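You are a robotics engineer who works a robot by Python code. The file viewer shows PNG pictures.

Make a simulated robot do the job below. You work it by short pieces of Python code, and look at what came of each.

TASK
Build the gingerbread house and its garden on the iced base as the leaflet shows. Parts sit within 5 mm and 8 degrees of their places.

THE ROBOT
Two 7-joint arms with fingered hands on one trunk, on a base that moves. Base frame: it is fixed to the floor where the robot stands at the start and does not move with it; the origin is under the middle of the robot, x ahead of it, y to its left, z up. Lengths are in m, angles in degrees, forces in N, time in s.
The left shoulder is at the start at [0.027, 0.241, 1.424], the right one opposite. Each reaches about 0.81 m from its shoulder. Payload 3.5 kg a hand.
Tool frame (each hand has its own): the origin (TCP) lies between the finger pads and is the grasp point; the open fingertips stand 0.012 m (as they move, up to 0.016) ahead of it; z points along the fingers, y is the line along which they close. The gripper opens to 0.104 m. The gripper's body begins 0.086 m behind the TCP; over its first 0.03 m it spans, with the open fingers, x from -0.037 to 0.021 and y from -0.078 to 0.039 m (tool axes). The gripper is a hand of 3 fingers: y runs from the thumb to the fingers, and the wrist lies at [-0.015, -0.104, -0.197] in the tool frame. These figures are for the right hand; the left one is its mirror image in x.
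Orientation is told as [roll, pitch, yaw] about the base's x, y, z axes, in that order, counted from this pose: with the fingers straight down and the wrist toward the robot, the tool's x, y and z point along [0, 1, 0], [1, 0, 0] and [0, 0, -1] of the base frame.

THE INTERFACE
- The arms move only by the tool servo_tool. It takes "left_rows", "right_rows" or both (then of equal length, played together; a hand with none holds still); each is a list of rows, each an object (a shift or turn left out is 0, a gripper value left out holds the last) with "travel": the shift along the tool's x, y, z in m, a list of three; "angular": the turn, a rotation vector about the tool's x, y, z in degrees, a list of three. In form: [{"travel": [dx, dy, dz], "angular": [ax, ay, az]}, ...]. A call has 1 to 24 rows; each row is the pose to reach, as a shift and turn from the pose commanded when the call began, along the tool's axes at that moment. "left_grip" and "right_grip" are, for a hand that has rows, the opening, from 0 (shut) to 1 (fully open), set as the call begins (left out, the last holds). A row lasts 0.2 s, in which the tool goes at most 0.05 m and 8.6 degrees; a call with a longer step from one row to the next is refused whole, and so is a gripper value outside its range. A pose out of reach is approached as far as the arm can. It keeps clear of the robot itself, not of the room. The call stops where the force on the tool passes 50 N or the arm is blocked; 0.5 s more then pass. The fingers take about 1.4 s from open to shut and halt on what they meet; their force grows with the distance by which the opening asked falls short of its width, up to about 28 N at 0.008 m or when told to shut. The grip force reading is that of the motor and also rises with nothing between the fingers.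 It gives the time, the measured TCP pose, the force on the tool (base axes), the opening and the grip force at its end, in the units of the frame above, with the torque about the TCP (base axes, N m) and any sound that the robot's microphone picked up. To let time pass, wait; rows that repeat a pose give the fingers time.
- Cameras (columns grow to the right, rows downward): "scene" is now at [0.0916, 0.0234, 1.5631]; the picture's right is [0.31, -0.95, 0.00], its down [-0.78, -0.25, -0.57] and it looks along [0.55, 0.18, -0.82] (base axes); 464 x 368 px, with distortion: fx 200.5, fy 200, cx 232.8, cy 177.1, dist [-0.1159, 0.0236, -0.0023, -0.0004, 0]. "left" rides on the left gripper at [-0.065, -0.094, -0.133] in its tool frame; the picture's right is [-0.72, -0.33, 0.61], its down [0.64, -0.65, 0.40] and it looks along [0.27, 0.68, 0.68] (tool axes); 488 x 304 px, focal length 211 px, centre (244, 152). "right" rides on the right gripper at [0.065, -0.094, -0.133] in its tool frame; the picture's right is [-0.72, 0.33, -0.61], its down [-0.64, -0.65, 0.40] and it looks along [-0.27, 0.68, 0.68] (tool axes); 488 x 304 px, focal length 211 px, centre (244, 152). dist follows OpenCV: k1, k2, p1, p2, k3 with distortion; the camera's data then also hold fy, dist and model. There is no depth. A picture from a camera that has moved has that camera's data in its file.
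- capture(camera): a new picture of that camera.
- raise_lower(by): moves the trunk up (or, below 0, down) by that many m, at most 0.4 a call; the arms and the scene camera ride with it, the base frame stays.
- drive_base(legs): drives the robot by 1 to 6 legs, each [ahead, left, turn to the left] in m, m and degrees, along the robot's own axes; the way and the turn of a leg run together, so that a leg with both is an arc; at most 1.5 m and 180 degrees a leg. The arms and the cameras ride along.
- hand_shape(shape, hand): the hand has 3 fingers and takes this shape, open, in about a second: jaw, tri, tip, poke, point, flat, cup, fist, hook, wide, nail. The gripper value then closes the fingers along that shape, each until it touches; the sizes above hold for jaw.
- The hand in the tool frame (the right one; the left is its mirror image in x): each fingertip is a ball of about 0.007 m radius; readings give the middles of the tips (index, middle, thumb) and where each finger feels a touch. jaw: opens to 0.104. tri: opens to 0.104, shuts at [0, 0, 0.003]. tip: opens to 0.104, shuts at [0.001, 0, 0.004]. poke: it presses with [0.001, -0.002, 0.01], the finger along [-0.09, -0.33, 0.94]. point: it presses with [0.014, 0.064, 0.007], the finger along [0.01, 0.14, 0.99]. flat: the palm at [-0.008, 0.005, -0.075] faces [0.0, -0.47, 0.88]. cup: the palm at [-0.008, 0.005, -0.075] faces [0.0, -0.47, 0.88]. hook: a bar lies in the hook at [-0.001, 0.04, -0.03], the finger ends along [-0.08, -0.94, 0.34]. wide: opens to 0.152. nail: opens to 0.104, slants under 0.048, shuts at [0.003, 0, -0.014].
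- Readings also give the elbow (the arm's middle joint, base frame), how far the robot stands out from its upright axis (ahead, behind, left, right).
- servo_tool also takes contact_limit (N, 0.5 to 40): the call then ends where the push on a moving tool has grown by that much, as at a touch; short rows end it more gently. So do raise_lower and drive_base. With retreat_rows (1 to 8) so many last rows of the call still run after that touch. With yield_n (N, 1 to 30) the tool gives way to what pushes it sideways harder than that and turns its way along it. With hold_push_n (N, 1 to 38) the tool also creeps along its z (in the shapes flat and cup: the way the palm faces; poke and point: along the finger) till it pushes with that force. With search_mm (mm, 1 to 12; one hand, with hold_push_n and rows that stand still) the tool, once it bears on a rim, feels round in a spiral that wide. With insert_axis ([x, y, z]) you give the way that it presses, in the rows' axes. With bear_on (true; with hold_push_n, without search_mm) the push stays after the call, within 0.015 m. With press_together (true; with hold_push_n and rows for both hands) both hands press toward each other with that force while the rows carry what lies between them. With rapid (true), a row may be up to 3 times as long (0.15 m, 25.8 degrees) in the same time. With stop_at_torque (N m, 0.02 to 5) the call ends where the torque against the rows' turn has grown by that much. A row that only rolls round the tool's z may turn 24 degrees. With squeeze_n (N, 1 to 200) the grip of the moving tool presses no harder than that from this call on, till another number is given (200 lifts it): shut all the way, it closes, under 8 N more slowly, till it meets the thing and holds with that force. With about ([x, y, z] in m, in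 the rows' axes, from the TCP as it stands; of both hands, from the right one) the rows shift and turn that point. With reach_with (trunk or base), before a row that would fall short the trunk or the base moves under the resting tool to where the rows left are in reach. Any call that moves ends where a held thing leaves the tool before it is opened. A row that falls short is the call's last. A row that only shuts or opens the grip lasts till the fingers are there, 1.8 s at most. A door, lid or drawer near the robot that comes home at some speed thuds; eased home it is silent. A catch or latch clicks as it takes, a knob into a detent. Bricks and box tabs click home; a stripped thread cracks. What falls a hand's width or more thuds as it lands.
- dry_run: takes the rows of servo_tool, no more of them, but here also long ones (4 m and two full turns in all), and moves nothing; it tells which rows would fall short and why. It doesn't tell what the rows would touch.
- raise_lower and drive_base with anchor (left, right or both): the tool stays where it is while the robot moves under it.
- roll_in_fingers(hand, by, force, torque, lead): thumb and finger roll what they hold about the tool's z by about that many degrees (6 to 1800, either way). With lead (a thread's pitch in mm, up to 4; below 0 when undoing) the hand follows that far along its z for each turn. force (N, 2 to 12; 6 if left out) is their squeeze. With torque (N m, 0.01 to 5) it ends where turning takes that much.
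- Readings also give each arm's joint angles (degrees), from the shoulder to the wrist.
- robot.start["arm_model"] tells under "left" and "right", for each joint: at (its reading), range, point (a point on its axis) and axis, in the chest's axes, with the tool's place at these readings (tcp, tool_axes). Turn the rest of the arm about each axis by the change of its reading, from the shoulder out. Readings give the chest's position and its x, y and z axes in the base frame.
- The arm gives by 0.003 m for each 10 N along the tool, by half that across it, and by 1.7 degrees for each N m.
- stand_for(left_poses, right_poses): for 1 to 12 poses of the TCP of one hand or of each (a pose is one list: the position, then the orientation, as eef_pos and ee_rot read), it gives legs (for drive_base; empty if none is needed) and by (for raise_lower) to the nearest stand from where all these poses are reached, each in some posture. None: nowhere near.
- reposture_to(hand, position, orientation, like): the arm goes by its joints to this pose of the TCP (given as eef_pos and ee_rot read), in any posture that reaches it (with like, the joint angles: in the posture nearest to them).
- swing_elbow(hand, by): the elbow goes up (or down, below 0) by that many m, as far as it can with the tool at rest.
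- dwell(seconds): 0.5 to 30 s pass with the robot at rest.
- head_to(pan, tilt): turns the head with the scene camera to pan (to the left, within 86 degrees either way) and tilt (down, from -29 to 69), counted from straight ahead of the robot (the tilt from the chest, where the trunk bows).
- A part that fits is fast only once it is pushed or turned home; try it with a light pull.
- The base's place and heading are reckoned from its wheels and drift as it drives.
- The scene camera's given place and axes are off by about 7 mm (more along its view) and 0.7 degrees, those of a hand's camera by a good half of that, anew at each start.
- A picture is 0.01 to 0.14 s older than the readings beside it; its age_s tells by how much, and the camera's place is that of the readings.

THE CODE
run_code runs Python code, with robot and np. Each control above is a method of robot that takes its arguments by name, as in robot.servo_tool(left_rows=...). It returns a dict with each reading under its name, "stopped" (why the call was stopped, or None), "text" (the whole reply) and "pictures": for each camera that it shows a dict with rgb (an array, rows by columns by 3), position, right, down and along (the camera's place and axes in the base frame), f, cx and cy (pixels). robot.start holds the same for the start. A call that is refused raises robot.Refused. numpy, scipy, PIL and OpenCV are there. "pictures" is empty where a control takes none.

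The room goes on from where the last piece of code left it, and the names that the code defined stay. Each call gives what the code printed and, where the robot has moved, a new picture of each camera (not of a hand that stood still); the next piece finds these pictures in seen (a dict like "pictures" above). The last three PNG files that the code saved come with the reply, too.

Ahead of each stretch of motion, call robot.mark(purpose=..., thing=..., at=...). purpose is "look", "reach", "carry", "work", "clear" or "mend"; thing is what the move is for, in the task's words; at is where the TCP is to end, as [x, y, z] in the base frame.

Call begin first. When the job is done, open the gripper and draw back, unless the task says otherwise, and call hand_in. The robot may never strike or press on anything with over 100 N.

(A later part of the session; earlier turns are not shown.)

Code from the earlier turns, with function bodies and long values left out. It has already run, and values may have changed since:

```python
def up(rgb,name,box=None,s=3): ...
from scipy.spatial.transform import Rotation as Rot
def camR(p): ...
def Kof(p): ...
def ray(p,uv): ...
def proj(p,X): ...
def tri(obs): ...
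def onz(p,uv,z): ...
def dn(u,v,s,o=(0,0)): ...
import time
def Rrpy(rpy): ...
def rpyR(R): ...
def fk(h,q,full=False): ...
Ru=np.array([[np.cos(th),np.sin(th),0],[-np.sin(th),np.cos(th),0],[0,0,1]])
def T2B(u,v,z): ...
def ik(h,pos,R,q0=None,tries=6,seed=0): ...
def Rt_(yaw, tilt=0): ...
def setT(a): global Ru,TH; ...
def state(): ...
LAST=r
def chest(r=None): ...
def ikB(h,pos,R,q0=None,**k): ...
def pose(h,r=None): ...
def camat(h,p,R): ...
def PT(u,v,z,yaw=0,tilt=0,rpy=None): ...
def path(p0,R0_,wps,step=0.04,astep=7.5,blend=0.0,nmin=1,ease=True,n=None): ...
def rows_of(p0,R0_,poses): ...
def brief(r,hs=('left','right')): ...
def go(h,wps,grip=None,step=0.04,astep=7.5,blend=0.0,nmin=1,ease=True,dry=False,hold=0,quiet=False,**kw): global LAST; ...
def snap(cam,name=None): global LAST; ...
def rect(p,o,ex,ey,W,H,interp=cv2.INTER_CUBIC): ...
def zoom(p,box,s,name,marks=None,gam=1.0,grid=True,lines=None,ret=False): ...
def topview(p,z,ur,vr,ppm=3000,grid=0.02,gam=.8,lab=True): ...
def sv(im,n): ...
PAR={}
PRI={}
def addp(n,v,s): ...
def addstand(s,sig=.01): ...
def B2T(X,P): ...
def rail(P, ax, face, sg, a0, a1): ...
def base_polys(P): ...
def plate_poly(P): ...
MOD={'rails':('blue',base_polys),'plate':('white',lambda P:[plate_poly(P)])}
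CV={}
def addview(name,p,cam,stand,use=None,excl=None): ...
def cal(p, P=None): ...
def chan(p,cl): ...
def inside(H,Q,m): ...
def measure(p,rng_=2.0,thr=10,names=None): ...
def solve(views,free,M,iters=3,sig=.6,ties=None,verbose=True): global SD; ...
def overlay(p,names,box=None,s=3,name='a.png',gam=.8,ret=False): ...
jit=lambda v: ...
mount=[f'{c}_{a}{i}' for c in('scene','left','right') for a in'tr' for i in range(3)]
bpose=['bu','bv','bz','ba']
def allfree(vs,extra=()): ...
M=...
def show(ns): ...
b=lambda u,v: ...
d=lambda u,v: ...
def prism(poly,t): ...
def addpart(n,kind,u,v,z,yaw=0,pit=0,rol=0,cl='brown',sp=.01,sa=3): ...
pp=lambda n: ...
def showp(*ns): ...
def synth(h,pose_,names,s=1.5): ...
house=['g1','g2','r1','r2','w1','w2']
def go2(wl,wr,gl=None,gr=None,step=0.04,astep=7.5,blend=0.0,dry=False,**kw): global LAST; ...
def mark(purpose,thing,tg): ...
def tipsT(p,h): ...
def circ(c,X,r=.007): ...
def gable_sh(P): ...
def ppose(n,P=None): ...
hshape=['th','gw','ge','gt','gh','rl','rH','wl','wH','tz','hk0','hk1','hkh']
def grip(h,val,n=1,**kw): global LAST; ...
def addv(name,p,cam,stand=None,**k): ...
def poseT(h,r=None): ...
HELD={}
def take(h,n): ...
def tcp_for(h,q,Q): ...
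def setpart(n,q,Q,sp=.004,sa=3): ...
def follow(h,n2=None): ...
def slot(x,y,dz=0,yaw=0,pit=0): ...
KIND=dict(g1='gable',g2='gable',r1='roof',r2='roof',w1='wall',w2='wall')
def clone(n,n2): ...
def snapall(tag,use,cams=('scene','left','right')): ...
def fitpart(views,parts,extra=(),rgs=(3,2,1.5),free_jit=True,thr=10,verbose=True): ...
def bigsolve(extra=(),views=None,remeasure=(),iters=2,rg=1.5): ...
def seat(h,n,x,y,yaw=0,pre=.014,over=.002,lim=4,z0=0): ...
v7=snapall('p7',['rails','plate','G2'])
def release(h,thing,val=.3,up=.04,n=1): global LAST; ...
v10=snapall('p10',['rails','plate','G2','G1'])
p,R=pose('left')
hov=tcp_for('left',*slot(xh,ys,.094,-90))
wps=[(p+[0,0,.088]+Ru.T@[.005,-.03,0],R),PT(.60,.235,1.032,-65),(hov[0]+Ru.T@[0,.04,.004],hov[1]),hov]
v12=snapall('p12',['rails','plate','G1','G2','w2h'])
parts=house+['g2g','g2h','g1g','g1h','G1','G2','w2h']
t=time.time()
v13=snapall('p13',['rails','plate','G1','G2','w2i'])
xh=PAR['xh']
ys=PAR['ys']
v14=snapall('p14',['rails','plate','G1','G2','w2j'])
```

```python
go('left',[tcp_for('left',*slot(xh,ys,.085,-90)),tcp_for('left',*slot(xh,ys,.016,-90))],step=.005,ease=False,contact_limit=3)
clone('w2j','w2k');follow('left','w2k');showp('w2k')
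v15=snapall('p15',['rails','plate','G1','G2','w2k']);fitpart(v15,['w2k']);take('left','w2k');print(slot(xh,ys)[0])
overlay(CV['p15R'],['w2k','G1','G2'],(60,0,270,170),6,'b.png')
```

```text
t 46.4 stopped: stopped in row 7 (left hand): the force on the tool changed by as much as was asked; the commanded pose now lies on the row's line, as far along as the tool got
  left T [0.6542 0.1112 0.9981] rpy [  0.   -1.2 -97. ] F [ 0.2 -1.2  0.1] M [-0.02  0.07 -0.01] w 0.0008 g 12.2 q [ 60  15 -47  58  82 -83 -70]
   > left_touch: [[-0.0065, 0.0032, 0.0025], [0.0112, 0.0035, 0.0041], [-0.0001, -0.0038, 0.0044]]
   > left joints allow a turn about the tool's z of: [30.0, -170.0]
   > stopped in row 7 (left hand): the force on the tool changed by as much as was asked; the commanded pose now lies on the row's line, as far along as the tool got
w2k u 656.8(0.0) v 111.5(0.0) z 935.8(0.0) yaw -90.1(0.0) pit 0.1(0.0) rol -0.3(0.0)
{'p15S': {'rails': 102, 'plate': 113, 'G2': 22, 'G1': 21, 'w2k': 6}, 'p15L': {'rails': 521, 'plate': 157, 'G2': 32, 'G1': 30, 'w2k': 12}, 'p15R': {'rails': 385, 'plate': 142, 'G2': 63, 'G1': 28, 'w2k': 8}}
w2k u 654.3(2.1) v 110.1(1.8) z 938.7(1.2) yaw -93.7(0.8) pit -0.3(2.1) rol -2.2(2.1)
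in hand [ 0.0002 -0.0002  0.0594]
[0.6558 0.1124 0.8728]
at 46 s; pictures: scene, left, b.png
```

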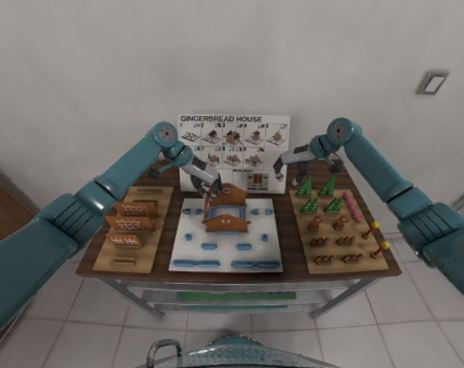

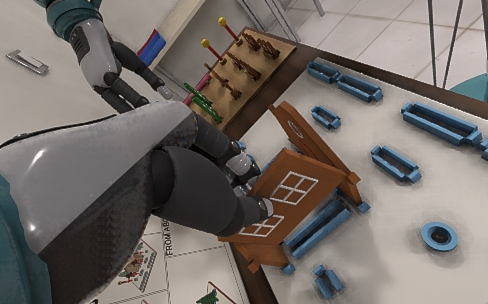

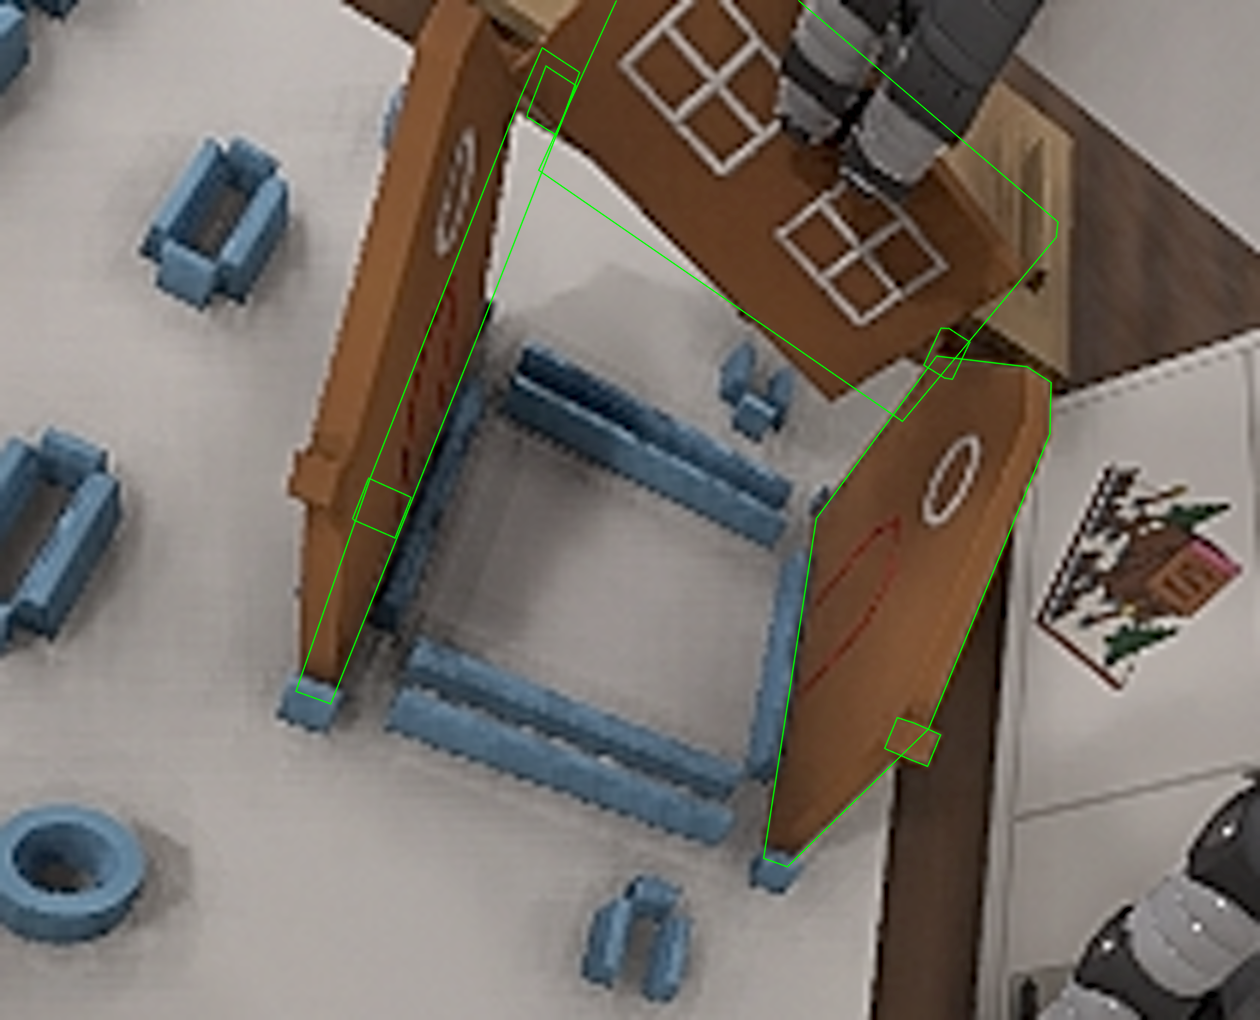

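```python
clone('G1','G1a');q,Q=ppose('G1');setpart('G1a',q,Q@Rot.from_euler('y',-7,degrees=True).as_matrix(),sp=.002,sa=5)
p,R=poseT('left');q,Q=ppose('w2k')
n,t,A=HELD['left']
Rr_=Rot.from_euler('y',15,degrees=True).as_matrix()
q0=p+np.array([0.002,0,-.0623]);Q0=slot(xh,ys,0,-90)[1]
setpart('w2k',p+Rr_@(q0-p),Rr_@Q0,sp=.005,sa=6)
for v in v15: CV[v]['use']=['rails','plate','G1a','G2','w2k']
fitpart(v15,['G1a','w2k'],rgs=(5,4,3,2,1.5))
overlay(CV['p15L'],['w2k','G1a','G2'],(200,80,400,304),6,'a.png');overlay(CV['p15R'],['w2k','G1a','G2'],(60,0,270,170),6,'b.png')
```

```text
{'p15S': {'rails': 110, 'plate': 113, 'G2': 22, 'w2k': 14, 'G1a': 35}, 'p15L': {'rails': 521, 'plate': 158, 'G2': 33, 'w2k': 57, 'G1a': 82}, 'p15R': {'rails': 376, 'plate': 142, 'G2': 67, 'w2k': 37, 'G1a': 79}}
G1a u 600.8(0.2) v 56.8(0.5) z 875.1(0.5) yaw -0.3(0.1) pit -8.3(0.1) rol -0.3(0.4)
w2k u 640.2(0.5) v 118.2(0.2) z 938.7(0.3) yaw -96.1(0.3) pit 4.4(0.3) rol -16.2(0.5)
at 46 s; pictures: a.png, b.png
```

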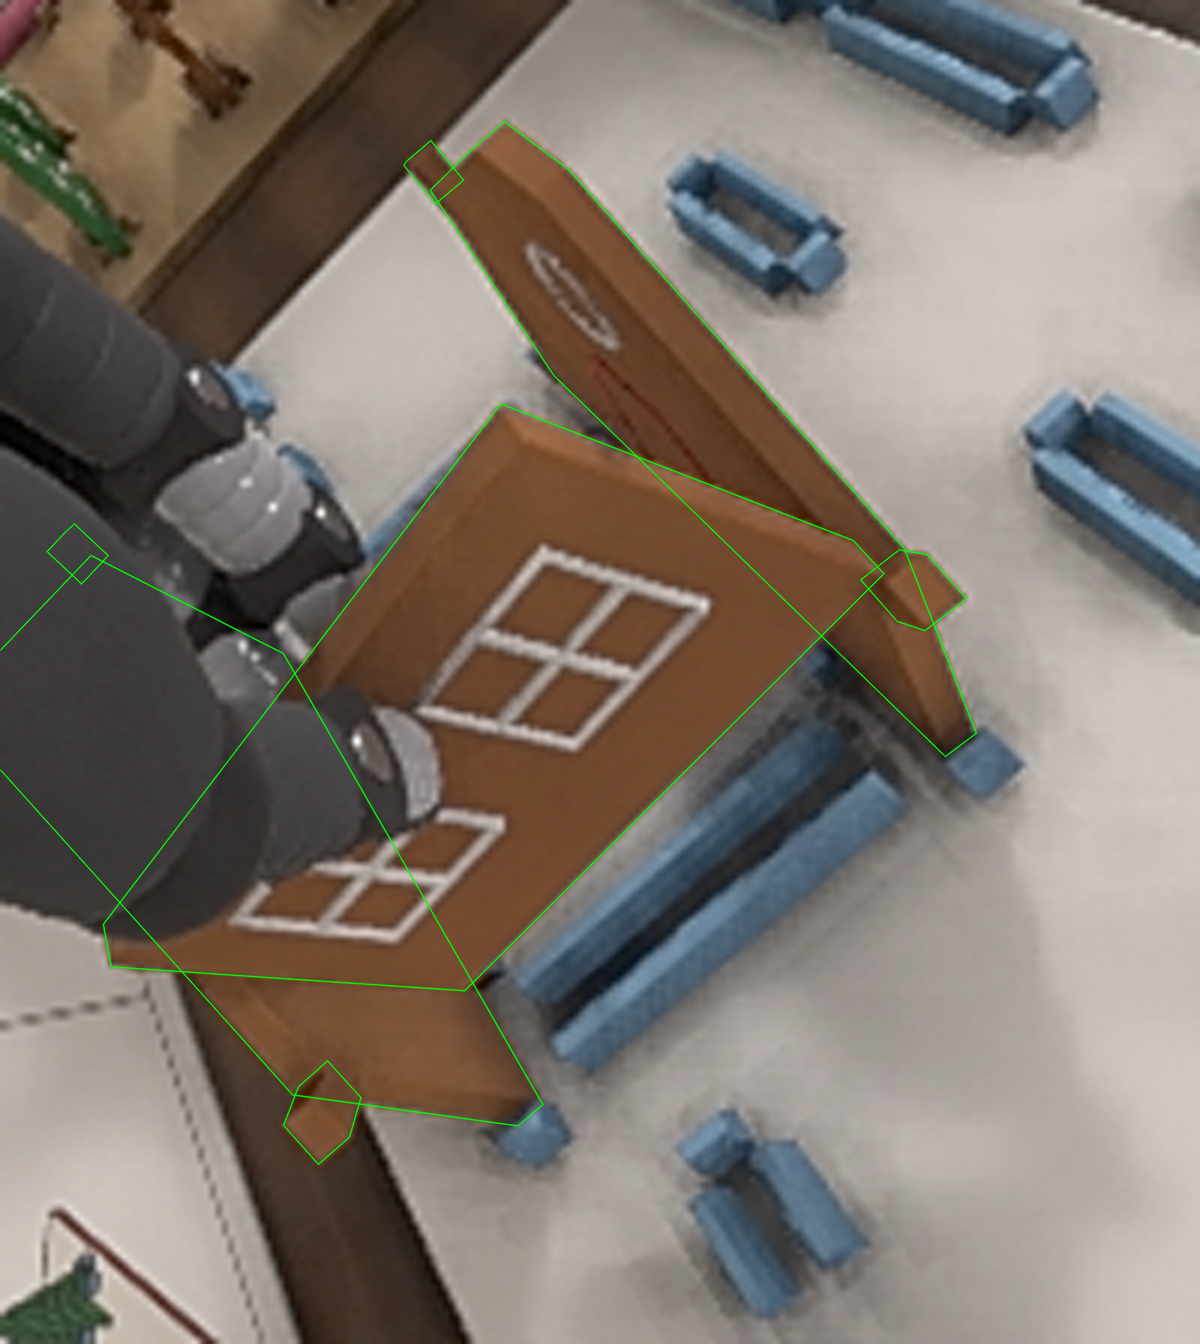

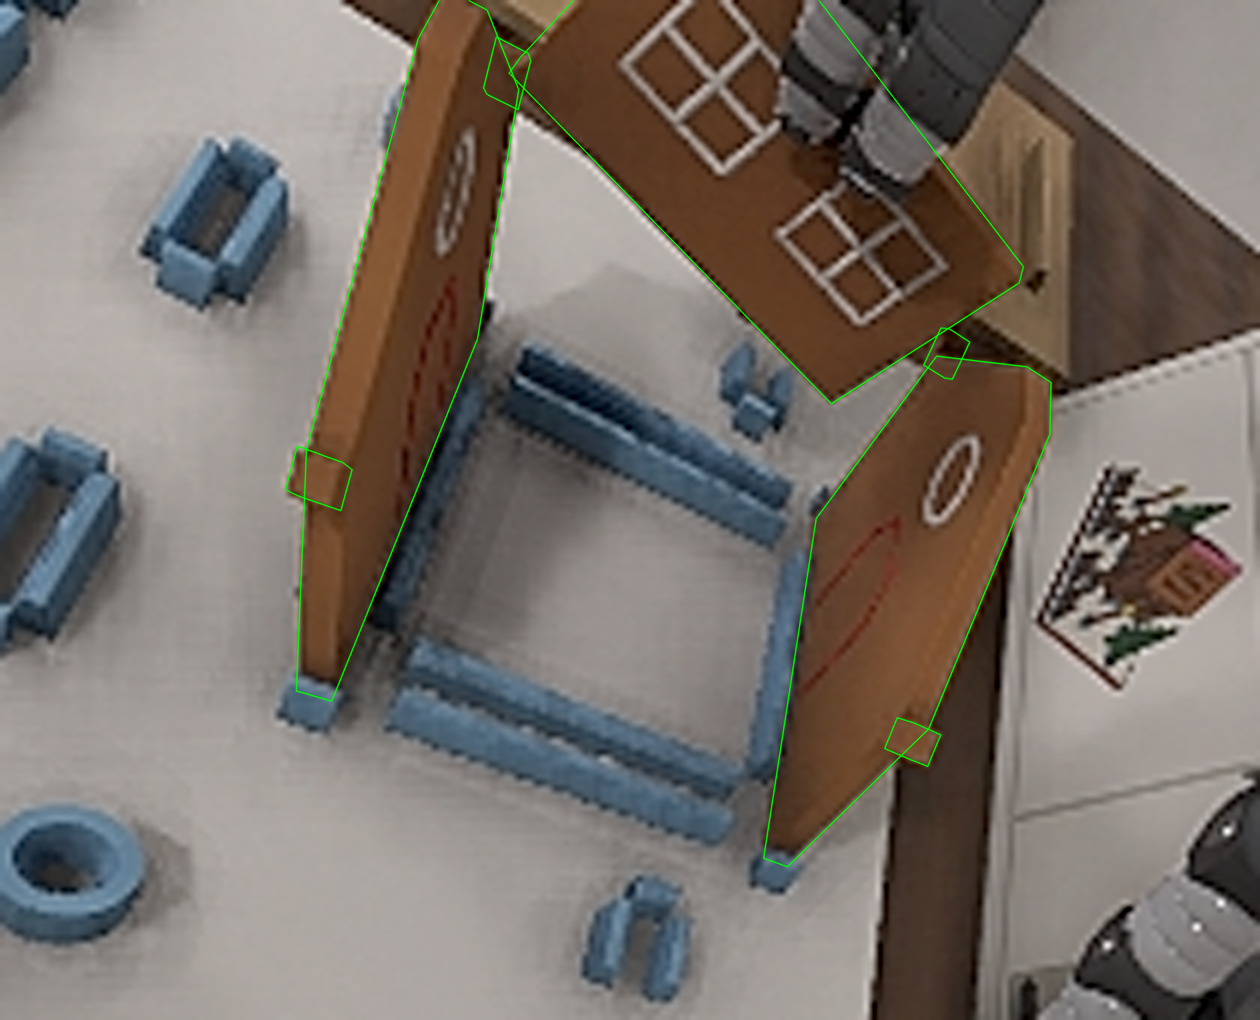

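```python
take('left','w2k')
V=MOD['w2k'][1](PAR)[0];print(V)
p,R=pose('left');tg_=(p+Ru.T@[.0085,0,-.0006],R)
mark('mend','side wall',tg_)
go('left',tg_,step=.002,ease=False,contact_limit=5)
clone('w2k','w2l');follow('left','w2l');clone('G1a','G1b');q,Q=ppose('G1');setpart('G1b',q,Q@Rot.from_euler('y',-2,degrees=True).as_matrix(),sp=.002,sa=5)
v16=snapall('p16',['rails','plate','G1b','G2','w2l']);fitpart(v16,['G1b','w2l'],rgs=(5,4,3,2,1.5))
overlay(CV['p16R'],['w2l','G1b','G2'],(60,0,270,170),6,'b.png')
```

```text
in hand [-0.0147 -0.0065  0.0592]
[[0.5921 0.1257 0.9531]
 [0.6891 0.1176 0.9249]
 [0.7076 0.1105 0.9907]
 [0.6106 0.1187 1.0189]
 [0.5914 0.1189 0.9525]
 [0.6884 0.1107 0.9244]
 [0.7069 0.1037 0.9902]
 [0.6099 0.1118 1.0183]]
t 47.9 stopped: None
  left T [0.6611 0.1127 1.0004] rpy [  0.1  -1.3 -97. ] F [-0.4  0.8 -1. ] M [-0.05  0.02 -0.01] w 0.0017 g 11.6 q [ 61  14 -47  54  82 -83 -72]
   > left_touch: [[-0.0078, 0.0035, 0.0043], [0.0114, 0.0011, 0.0024], [0.0005, -0.0042, 0.0031]]
   > left joints allow a turn about the tool's z of: [20.0, -200.0]
{'p16S': {'rails': 110, 'plate': 114, 'G2': 22, 'w2l': 3, 'G1b': 35}, 'p16L': {'rails': 520, 'plate': 159, 'G2': 21, 'w2l': 43, 'G1b': 89}, 'p16R': {'rails': 380, 'plate': 143, 'G2': 59, 'w2l': 11, 'G1b': 80}}
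G1b u 600.8(0.2) v 56.6(0.5) z 875.0(0.5) yaw -0.3(0.1) pit -7.3(0.1) rol -0.2(0.4)
w2l u 648.8(0.8) v 119.9(0.6) z 936.2(0.6) yaw -91.0(0.6) pit 6.6(0.6) rol -14.9(0.8)
at 48 s; pictures: scene, left, b.png
```

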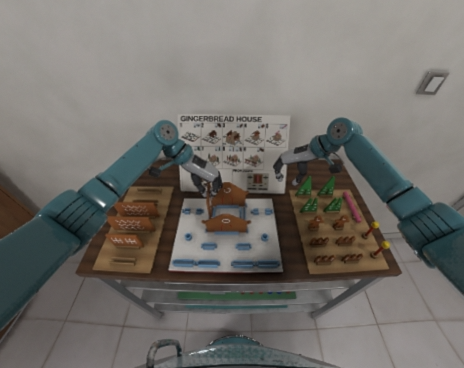

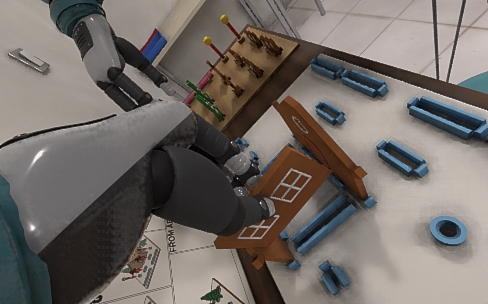

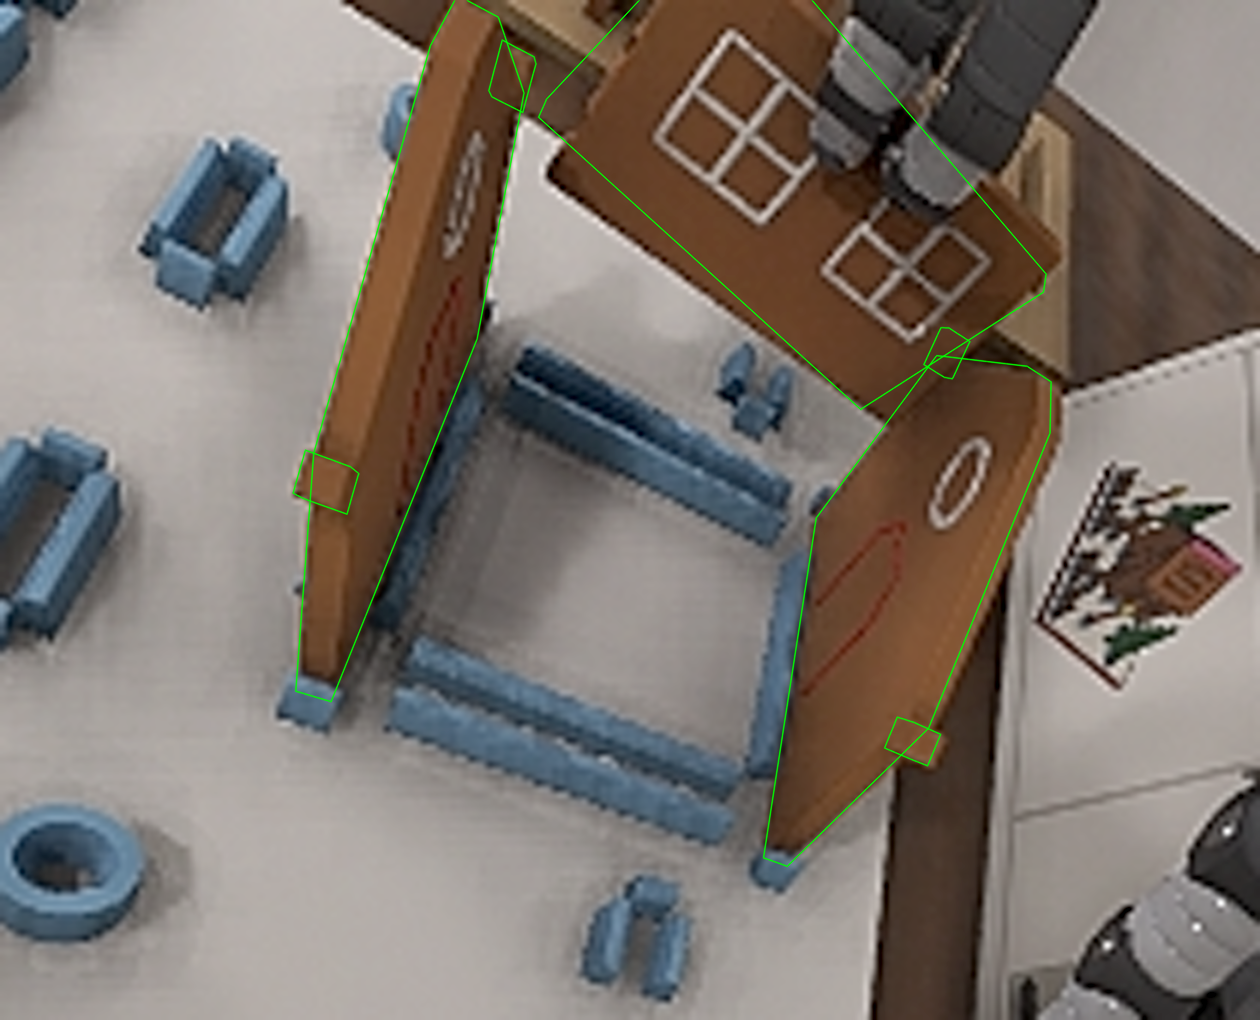

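```python
p,R=poseT('left');Rr_=Rot.from_euler('y',4,degrees=True).as_matrix()
q0=p+np.array([0.002,0.003,-.0623]);setpart('w2l',p+Rr_@(q0-p),Rr_@slot(xh,ys,0,-90,3)[1],sp=.005,sa=6)
clone('G2','G2a')
for v in v16:
    CV[v]['use']=['rails','plate','G1b','G2a','w2l']
fitpart(v16,['G2a','w2l'],rgs=(5,4,3,2,1.5));print(MOD['w2l'][1](PAR)[0])
overlay(CV['p16L'],['w2l','G1b','G2a'],(200,80,400,304),6,'a.png');overlay(CV['p16R'],['w2l','G1b','G2a'],(60,0,270,170),6,'b.png')
```

```text
{'p16S': {'rails': 110, 'plate': 114, 'w2l': 12, 'G1b': 36, 'G2a': 22}, 'p16L': {'rails': 535, 'plate': 159, 'w2l': 68, 'G1b': 94, 'G2a': 29}, 'p16R': {'rails': 381, 'plate': 144, 'w2l': 41, 'G1b': 79, 'G2a': 62}}
G2a u 711.2(0.3) v 56.9(0.6) z 874.9(0.6) yaw -0.0(0.3) pit 1.0(0.3) rol -0.3(0.5)
w2l u 655.3(0.4) v 108.6(0.2) z 937.2(0.3) yaw -86.6(0.3) pit -3.2(0.3) rol -8.6(0.4)
[[0.6051 0.1095 0.9446]
 [0.7051 0.1145 0.9295]
 [0.7151 0.1189 0.9973]
 [0.6151 0.1139 1.0124]
 [0.6055 0.1026 0.945 ]
 [0.7055 0.1076 0.9299]
 [0.7156 0.112  0.9977]
 [0.6155 0.107  1.0128]]
at 48 s; pictures: a.png, b.png
```

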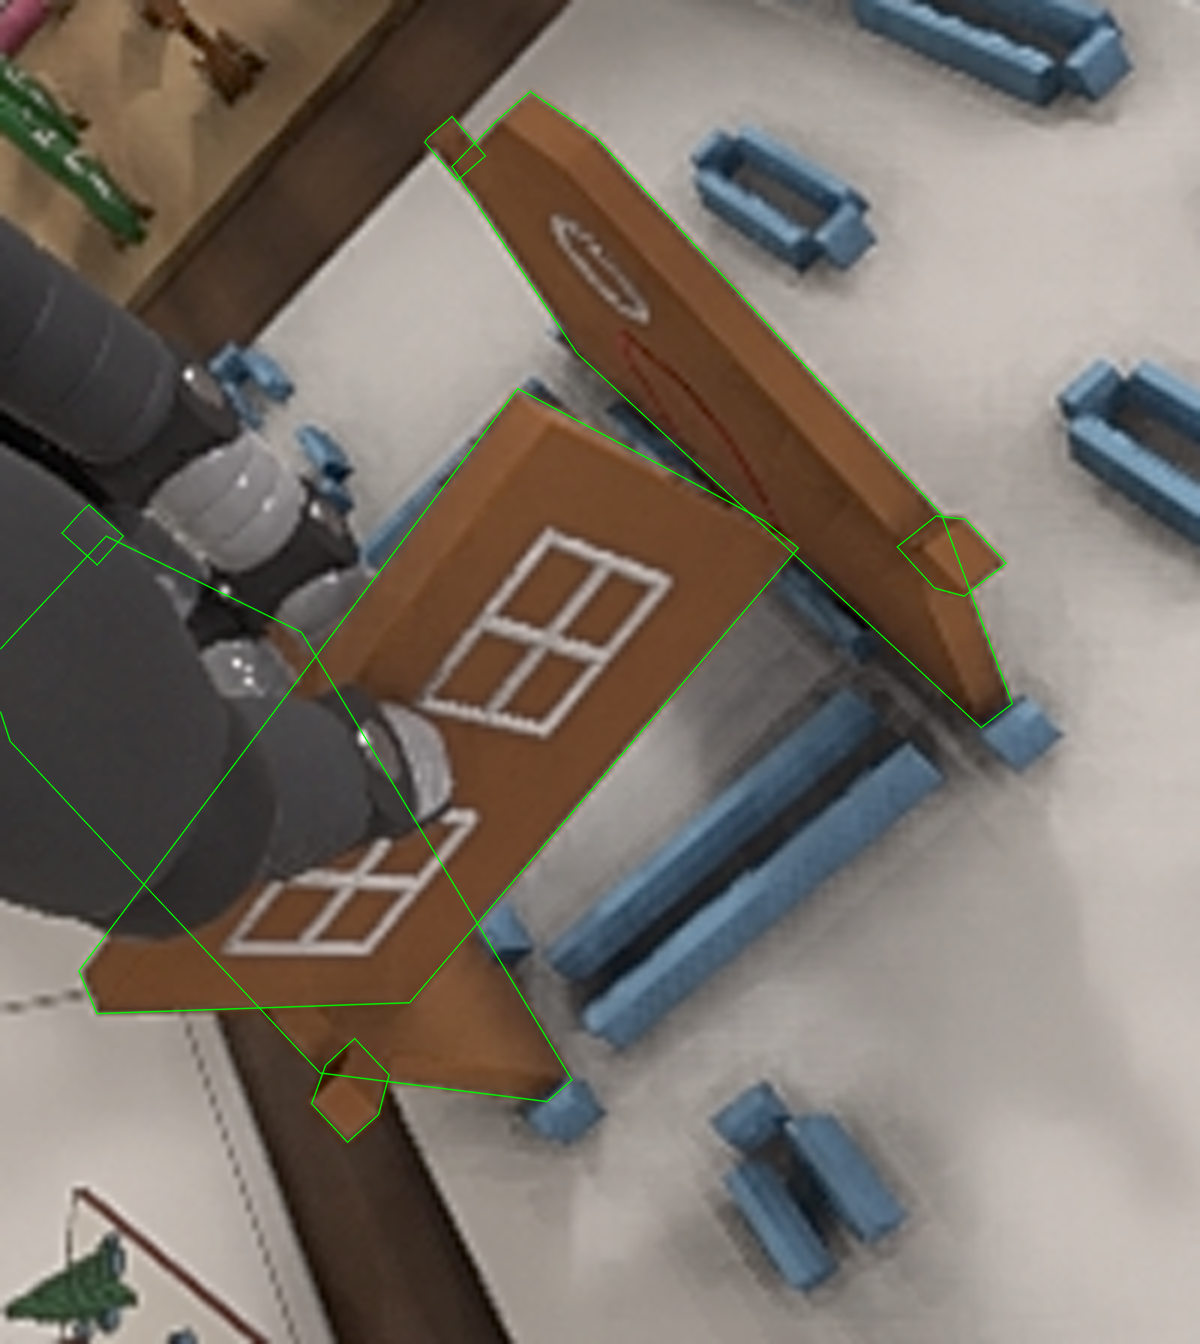

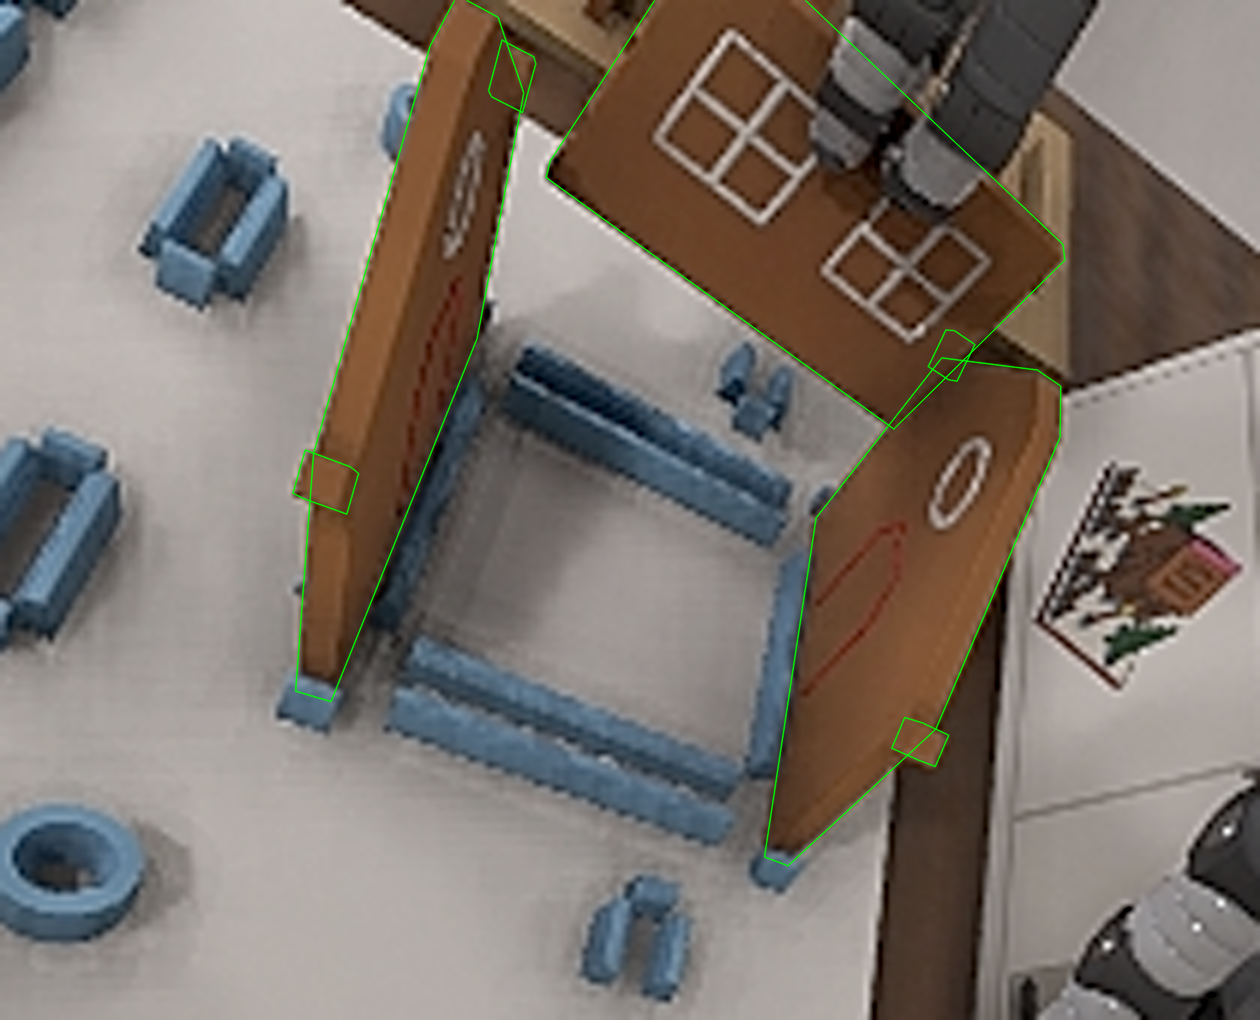

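```python
take('left','w2l')
mark('carry','side wall',tcp_for('left',*slot(xh,ys,0,-90)))
go('left',[tcp_for('left',*slot(xh-.002,ys,.055,-90)),tcp_for('left',*slot(xh-.001,ys,.020,-90))],step=.006,astep=3,ease=False,contact_limit=3)
clone('w2l','w2m');follow('left','w2m');showp('w2m');clone('G2','G2b')
v17=snapall('p17',['rails','plate','G1b','G2b','w2m']);fitpart(v17,['w2m','G2b'],rgs=(5,4,3,2,1.5));take('left','w2m');print(slot(xh,ys)[0])
overlay(CV['p17L'],['w2m','G1b','G2b'],(200,80,400,304),6,'a.png');overlay(CV['p17R'],['w2m','G1b','G2b'],(60,0,270,170),6,'b.png')
```

```text
in hand [-0.0054  0.0033  0.0633]
t 50.5 stopped: None
  left T [0.6518 0.1119 0.9552] rpy [   8.1    3.4 -100.1] F [-0.9 -0.6 -0.1] M [-0.02  0.02 -0.01] w 0.0018 g 12.0 q [ 55  17 -50  64  75 -75 -74]
   > left_touch: [[-0.0061, 0.0045, 0.0045], [0.0109, 0.001, 0.003], [0.0003, -0.0038, 0.003]]
   > left joints allow a turn about the tool's z of: [40.0, -150.0]
w2m u 655.4(0.0) v 111.7(0.0) z 891.7(0.0) yaw -90.1(0.0) pit 0.0(0.0) rol 0.1(0.0)
{'p17S': {'rails': 108, 'plate': 112, 'G1b': 35, 'w2m': 6, 'G2b': 21}, 'p17L': {'rails': 524, 'plate': 194, 'G1b': 98, 'w2m': 67, 'G2b': 43}, 'p17R': {'rails': 338, 'plate': 144, 'G1b': 72, 'w2m': 41, 'G2b': 55}}
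w2m u 655.4(0.3) v 113.3(0.2) z 892.5(0.3) yaw -91.0(0.3) pit 0.5(0.3) rol 0.1(0.4)
G2b u 711.5(0.4) v 56.7(0.7) z 874.4(0.5) yaw -0.1(0.4) pit -0.5(0.3) rol -0.2(0.4)
in hand [-0.0056  0.0017  0.0625]
[0.6558 0.1124 0.8728]
at 51 s; pictures: scene, left, a.png, b.png
```

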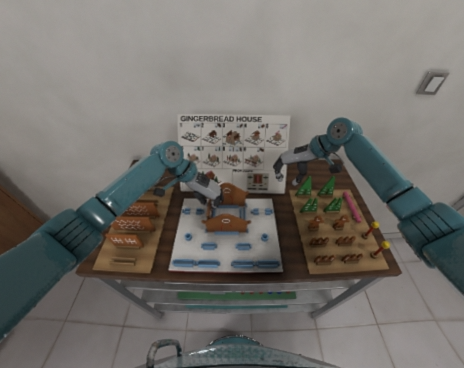

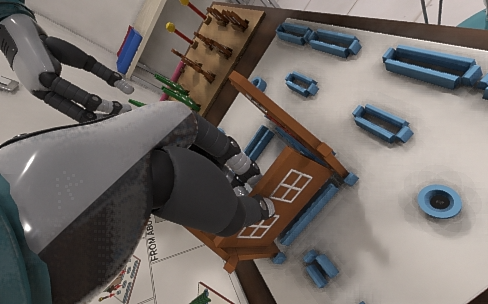

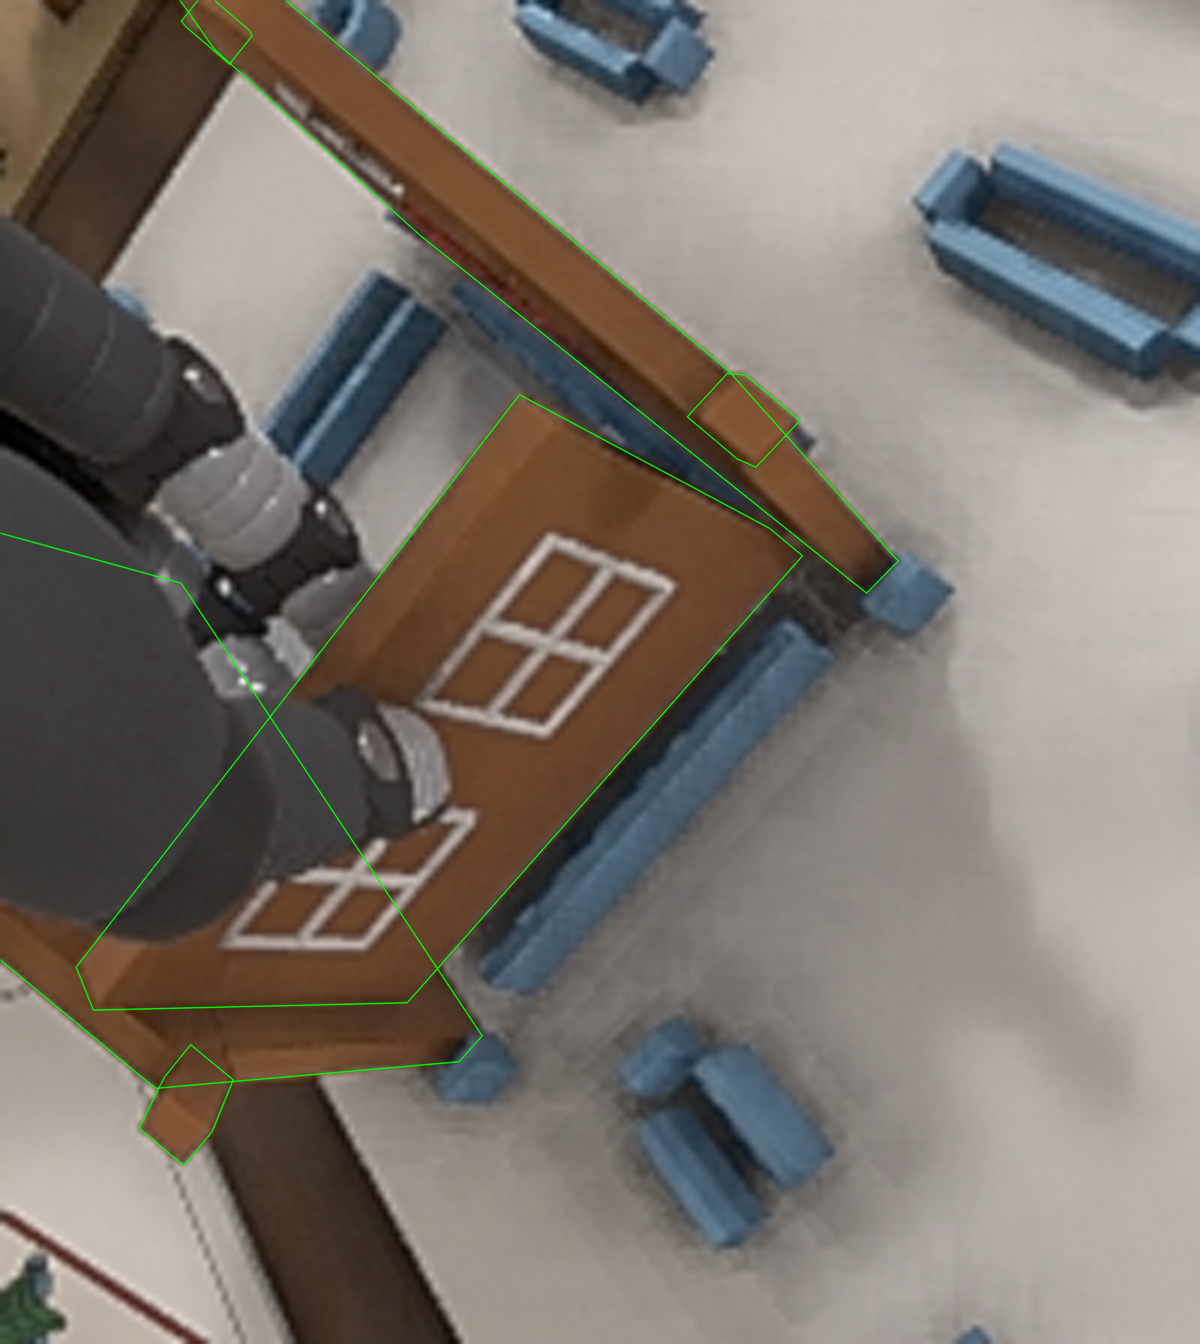

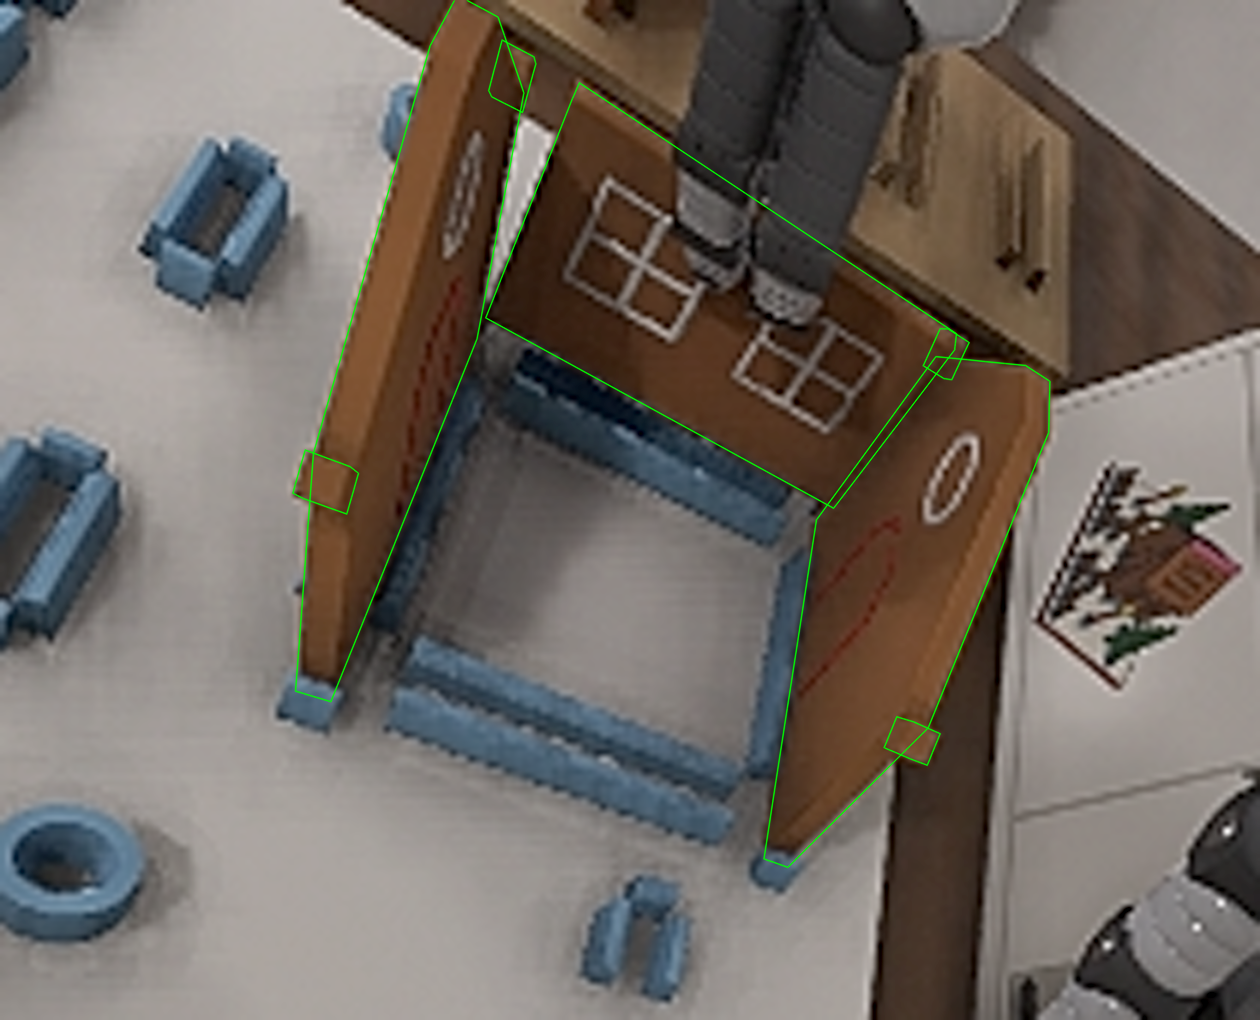

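```python
clone('w2m','W2');KIND['W2']='wall'
seat('left','W2',xh,ys,-90,lim=3)
v18=snapall('p18',['rails','plate','G1b','G2b','W2']);fitpart(v18,['W2']);print(slot(xh,ys)[0])
overlay(CV['p18R'],['W2','G1b','G2b'],(60,0,270,170),6,'b.png')
```

```text
t 52.4 stopped: None
  left T [0.6539 0.1118 0.9343] rpy [  8.3   3.  -99.5] F [-0.   0.3  2.9] M [ 0.02  0.03 -0.02] w 0.0016 g 11.7 q [ 53  16 -50  61  75 -73 -76]
   > left_touch: [[-0.0059, 0.0038, 0.0031], [0.0108, 0.0011, 0.0032], [0.0012, -0.0041, 0.003]]
   > left joints allow a turn about the tool's z of: [30.0, -140.0]
part - slot (mm) [ 1.7572  0.3627 -1.169 ]
{'p18S': {'rails': 108, 'plate': 110, 'G1b': 34, 'G2b': 19, 'W2': 6}, 'p18L': {'rails': 521, 'plate': 206, 'G1b': 107, 'G2b': 42, 'W2': 16}, 'p18R': {'rails': 340, 'plate': 165, 'G1b': 74, 'G2b': 57, 'W2': 15}}
W2 u 656.2(0.6) v 111.9(1.5) z 873.0(1.1) yaw -90.5(1.4) pit 0.2(1.8) rol -0.2(0.8)
[0.6558 0.1124 0.8728]
at 52 s; pictures: scene, left, b.png
```

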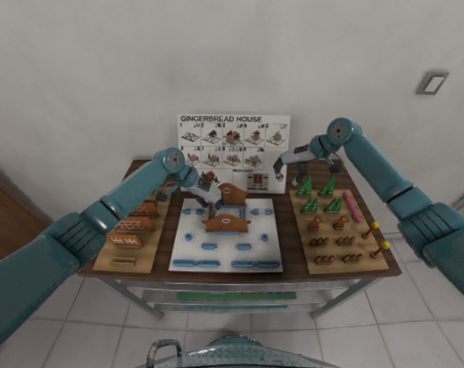

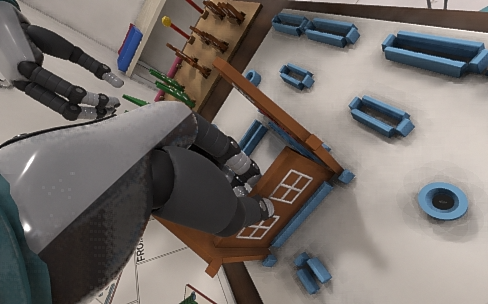

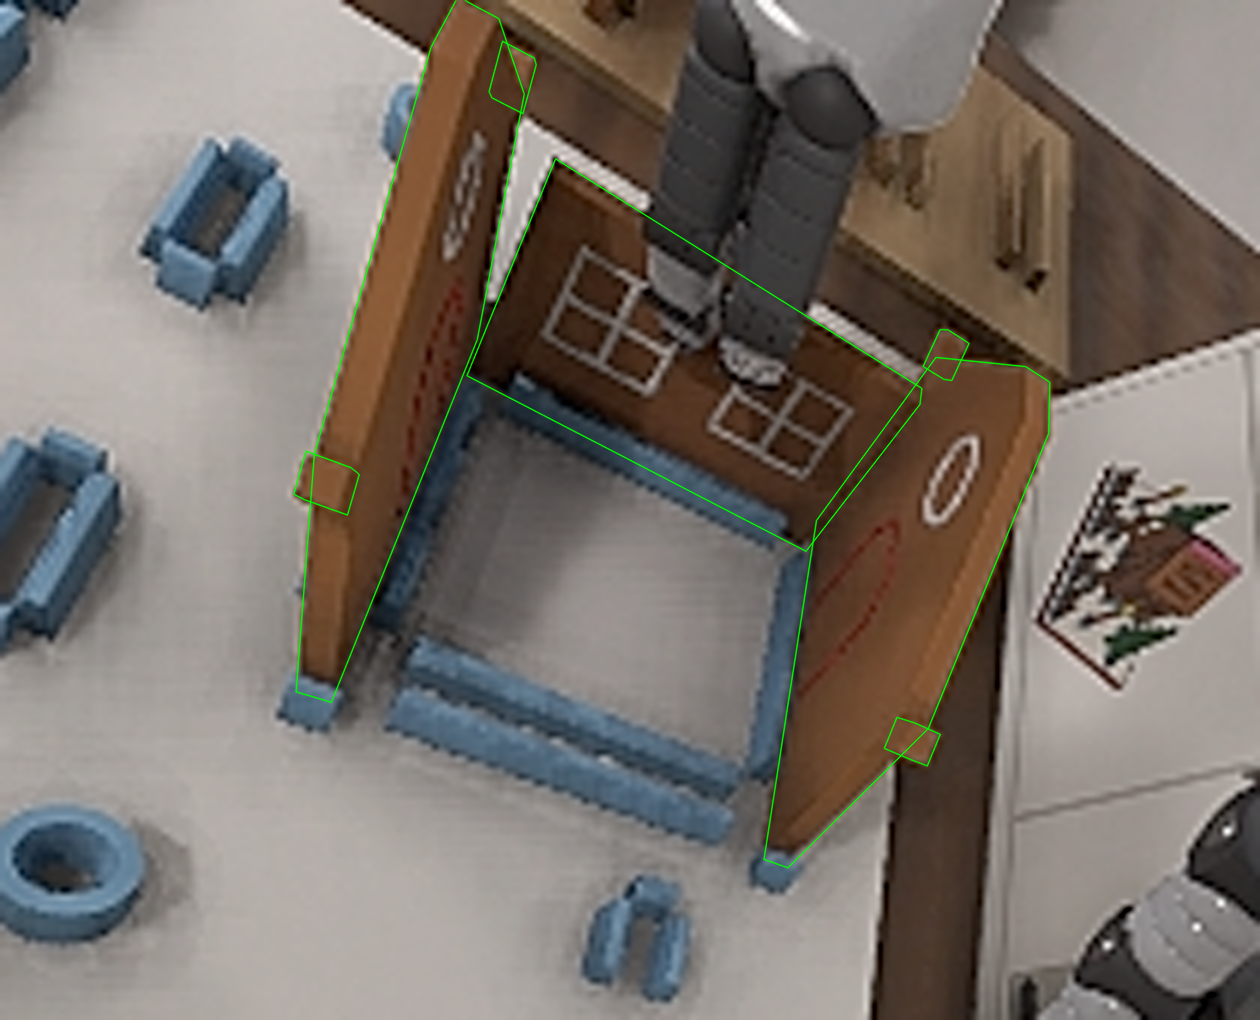

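```python
upp=release('left','side wall',.28,.05)
g=PT(.5430,.3791,.9255,rpy=[0,-1,-1])
mark('reach','side wall',g)
go('left',[upp,PT(.645,.19,1.0,-80),PT(.55,.36,.99,rpy=[0,-1,-5]),(g[0]+[0,0,.04],g[1])],step=.035,blend=.5)
assert not LAST['stopped']
v19=snapall('p19',['rails','plate','G1b','G2b','W2','r1','r2','w1'])
fitpart(v19,['w1','W2','G1b','G2b'])
```

```text
t 57.7 stopped: None
  left T [0.5386 0.3775 0.9653] rpy [ 0.2 -1.  -0.8] F [ 0.7  0.3 -0.5] M [-0.01 -0.03 -0.01] w 0.0295 g 0.1 q [  2  62 -17 121  34 -59  40]
   > left joints allow a turn about the tool's z of: [210.0, -70.0]
{'p19S': {'rails': 109, 'plate': 114, 'r1': 15, 'r2': 9, 'w1': 12, 'G1b': 34, 'G2b': 29, 'W2': 8}, 'p19L': {'rails': 107, 'plate': 128, 'r1': 26, 'r2': 14, 'w1': 43}, 'p19R': {'rails': 339, 'plate': 172, 'r1': 12, 'G1b': 77, 'G2b': 59, 'W2': 34}}
w1 u 543.0(0.6) v 379.4(0.3) z -0.0(0.2) yaw -0.1(0.4) pit -0.3(0.5) rol 0.0(0.1)
W2 u 656.6(1.3) v 114.8(2.0) z 873.1(1.1) yaw -90.9(1.8) pit 0.9(1.9) rol 0.2(1.3)
G1b u 600.8(0.3) v 56.8(1.0) z 875.4(0.8) yaw -0.1(0.2) pit -7.4(0.2) rol -0.1(0.7)
G2b u 711.8(0.6) v 58.4(1.5) z 874.7(1.1) yaw -0.1(0.4) pit -0.6(0.3) rol 0.9(0.9)
at 58 s; pictures: scene, left
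```

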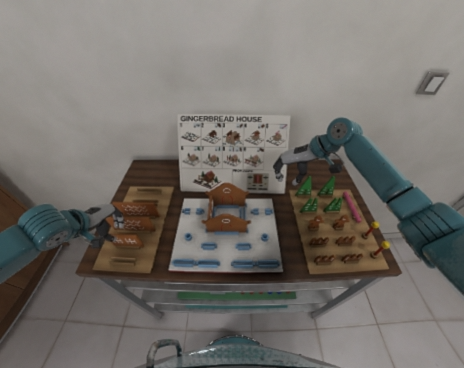

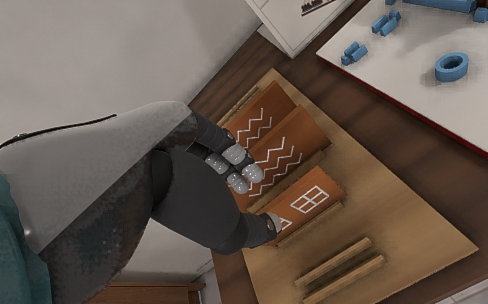

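```python
g=PT(.5428,.3793,.9245,rpy=[0,-1,-1])
go('left',[(g[0]+[0,0,.03],g[1]),g],step=.015,quiet=True);assert not LAST['stopped']
grip('left',0,squeeze_n=8)
assert 'left_touch' in LAST
take('left','w1')
p,R=pose('left')
hov=tcp_for('left',*slot(xh-.004,-ys,.100,-91))
wps=[(p+[0,0,.095]+Ru.T@[.0,-.025,0],R),PT(.60,.22,1.06,-55),PT(.645,.10,1.07,-88),(hov[0]+Ru.T@[0,.005,.035],hov[1]),hov]
go('left',wps,dry=True)
print(ikB('left',*tcp_for('left',*slot(xh,-ys,0,-97))))
```

```text
t 60.7 stopped: None
  left T [0.5442 0.3811 0.9252] rpy [-0.1 -1.  -0.9] F [-0.1 -0.6 -0.7] M [-0.01 -0.05  0.01] w 0.003 g 7.9 q [  2  58 -20 114  30 -54  38]
   > left_mean force: [0.15, -0.02, -0.03]
   > left_touch: [[-0.006, 0.0019, 0.0039], [0.0115, 0.0011, 0.0038], [0.0001, -0.0063, 0.0029]]
   > right_mean force: [0.1, -0.06, 0.03]
   > left joints allow a turn about the tool's z of: [200.0, -220.0]
  tips [[-0.0059, 0.0056, 0.0041], [0.0102, 0.0062, 0.0042], [0.0001, -0.0108, 0.0027]]
in hand [-0.0017 -0.0021  0.0544]
19 every row is in reach
left fingertips at the last pose, as now bent (base frame): [[0.622, 0.178, 1.022], [0.638, 0.182, 1.022], [0.623, 0.196, 1.023]]
(np.float64(0.0003205208416452207), array([ 68.776 , -11.9296, -57.9828,  11.3406,  89.0221, -68.4701, -89.2608]))
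at 61 s; pictures: scene, left
```

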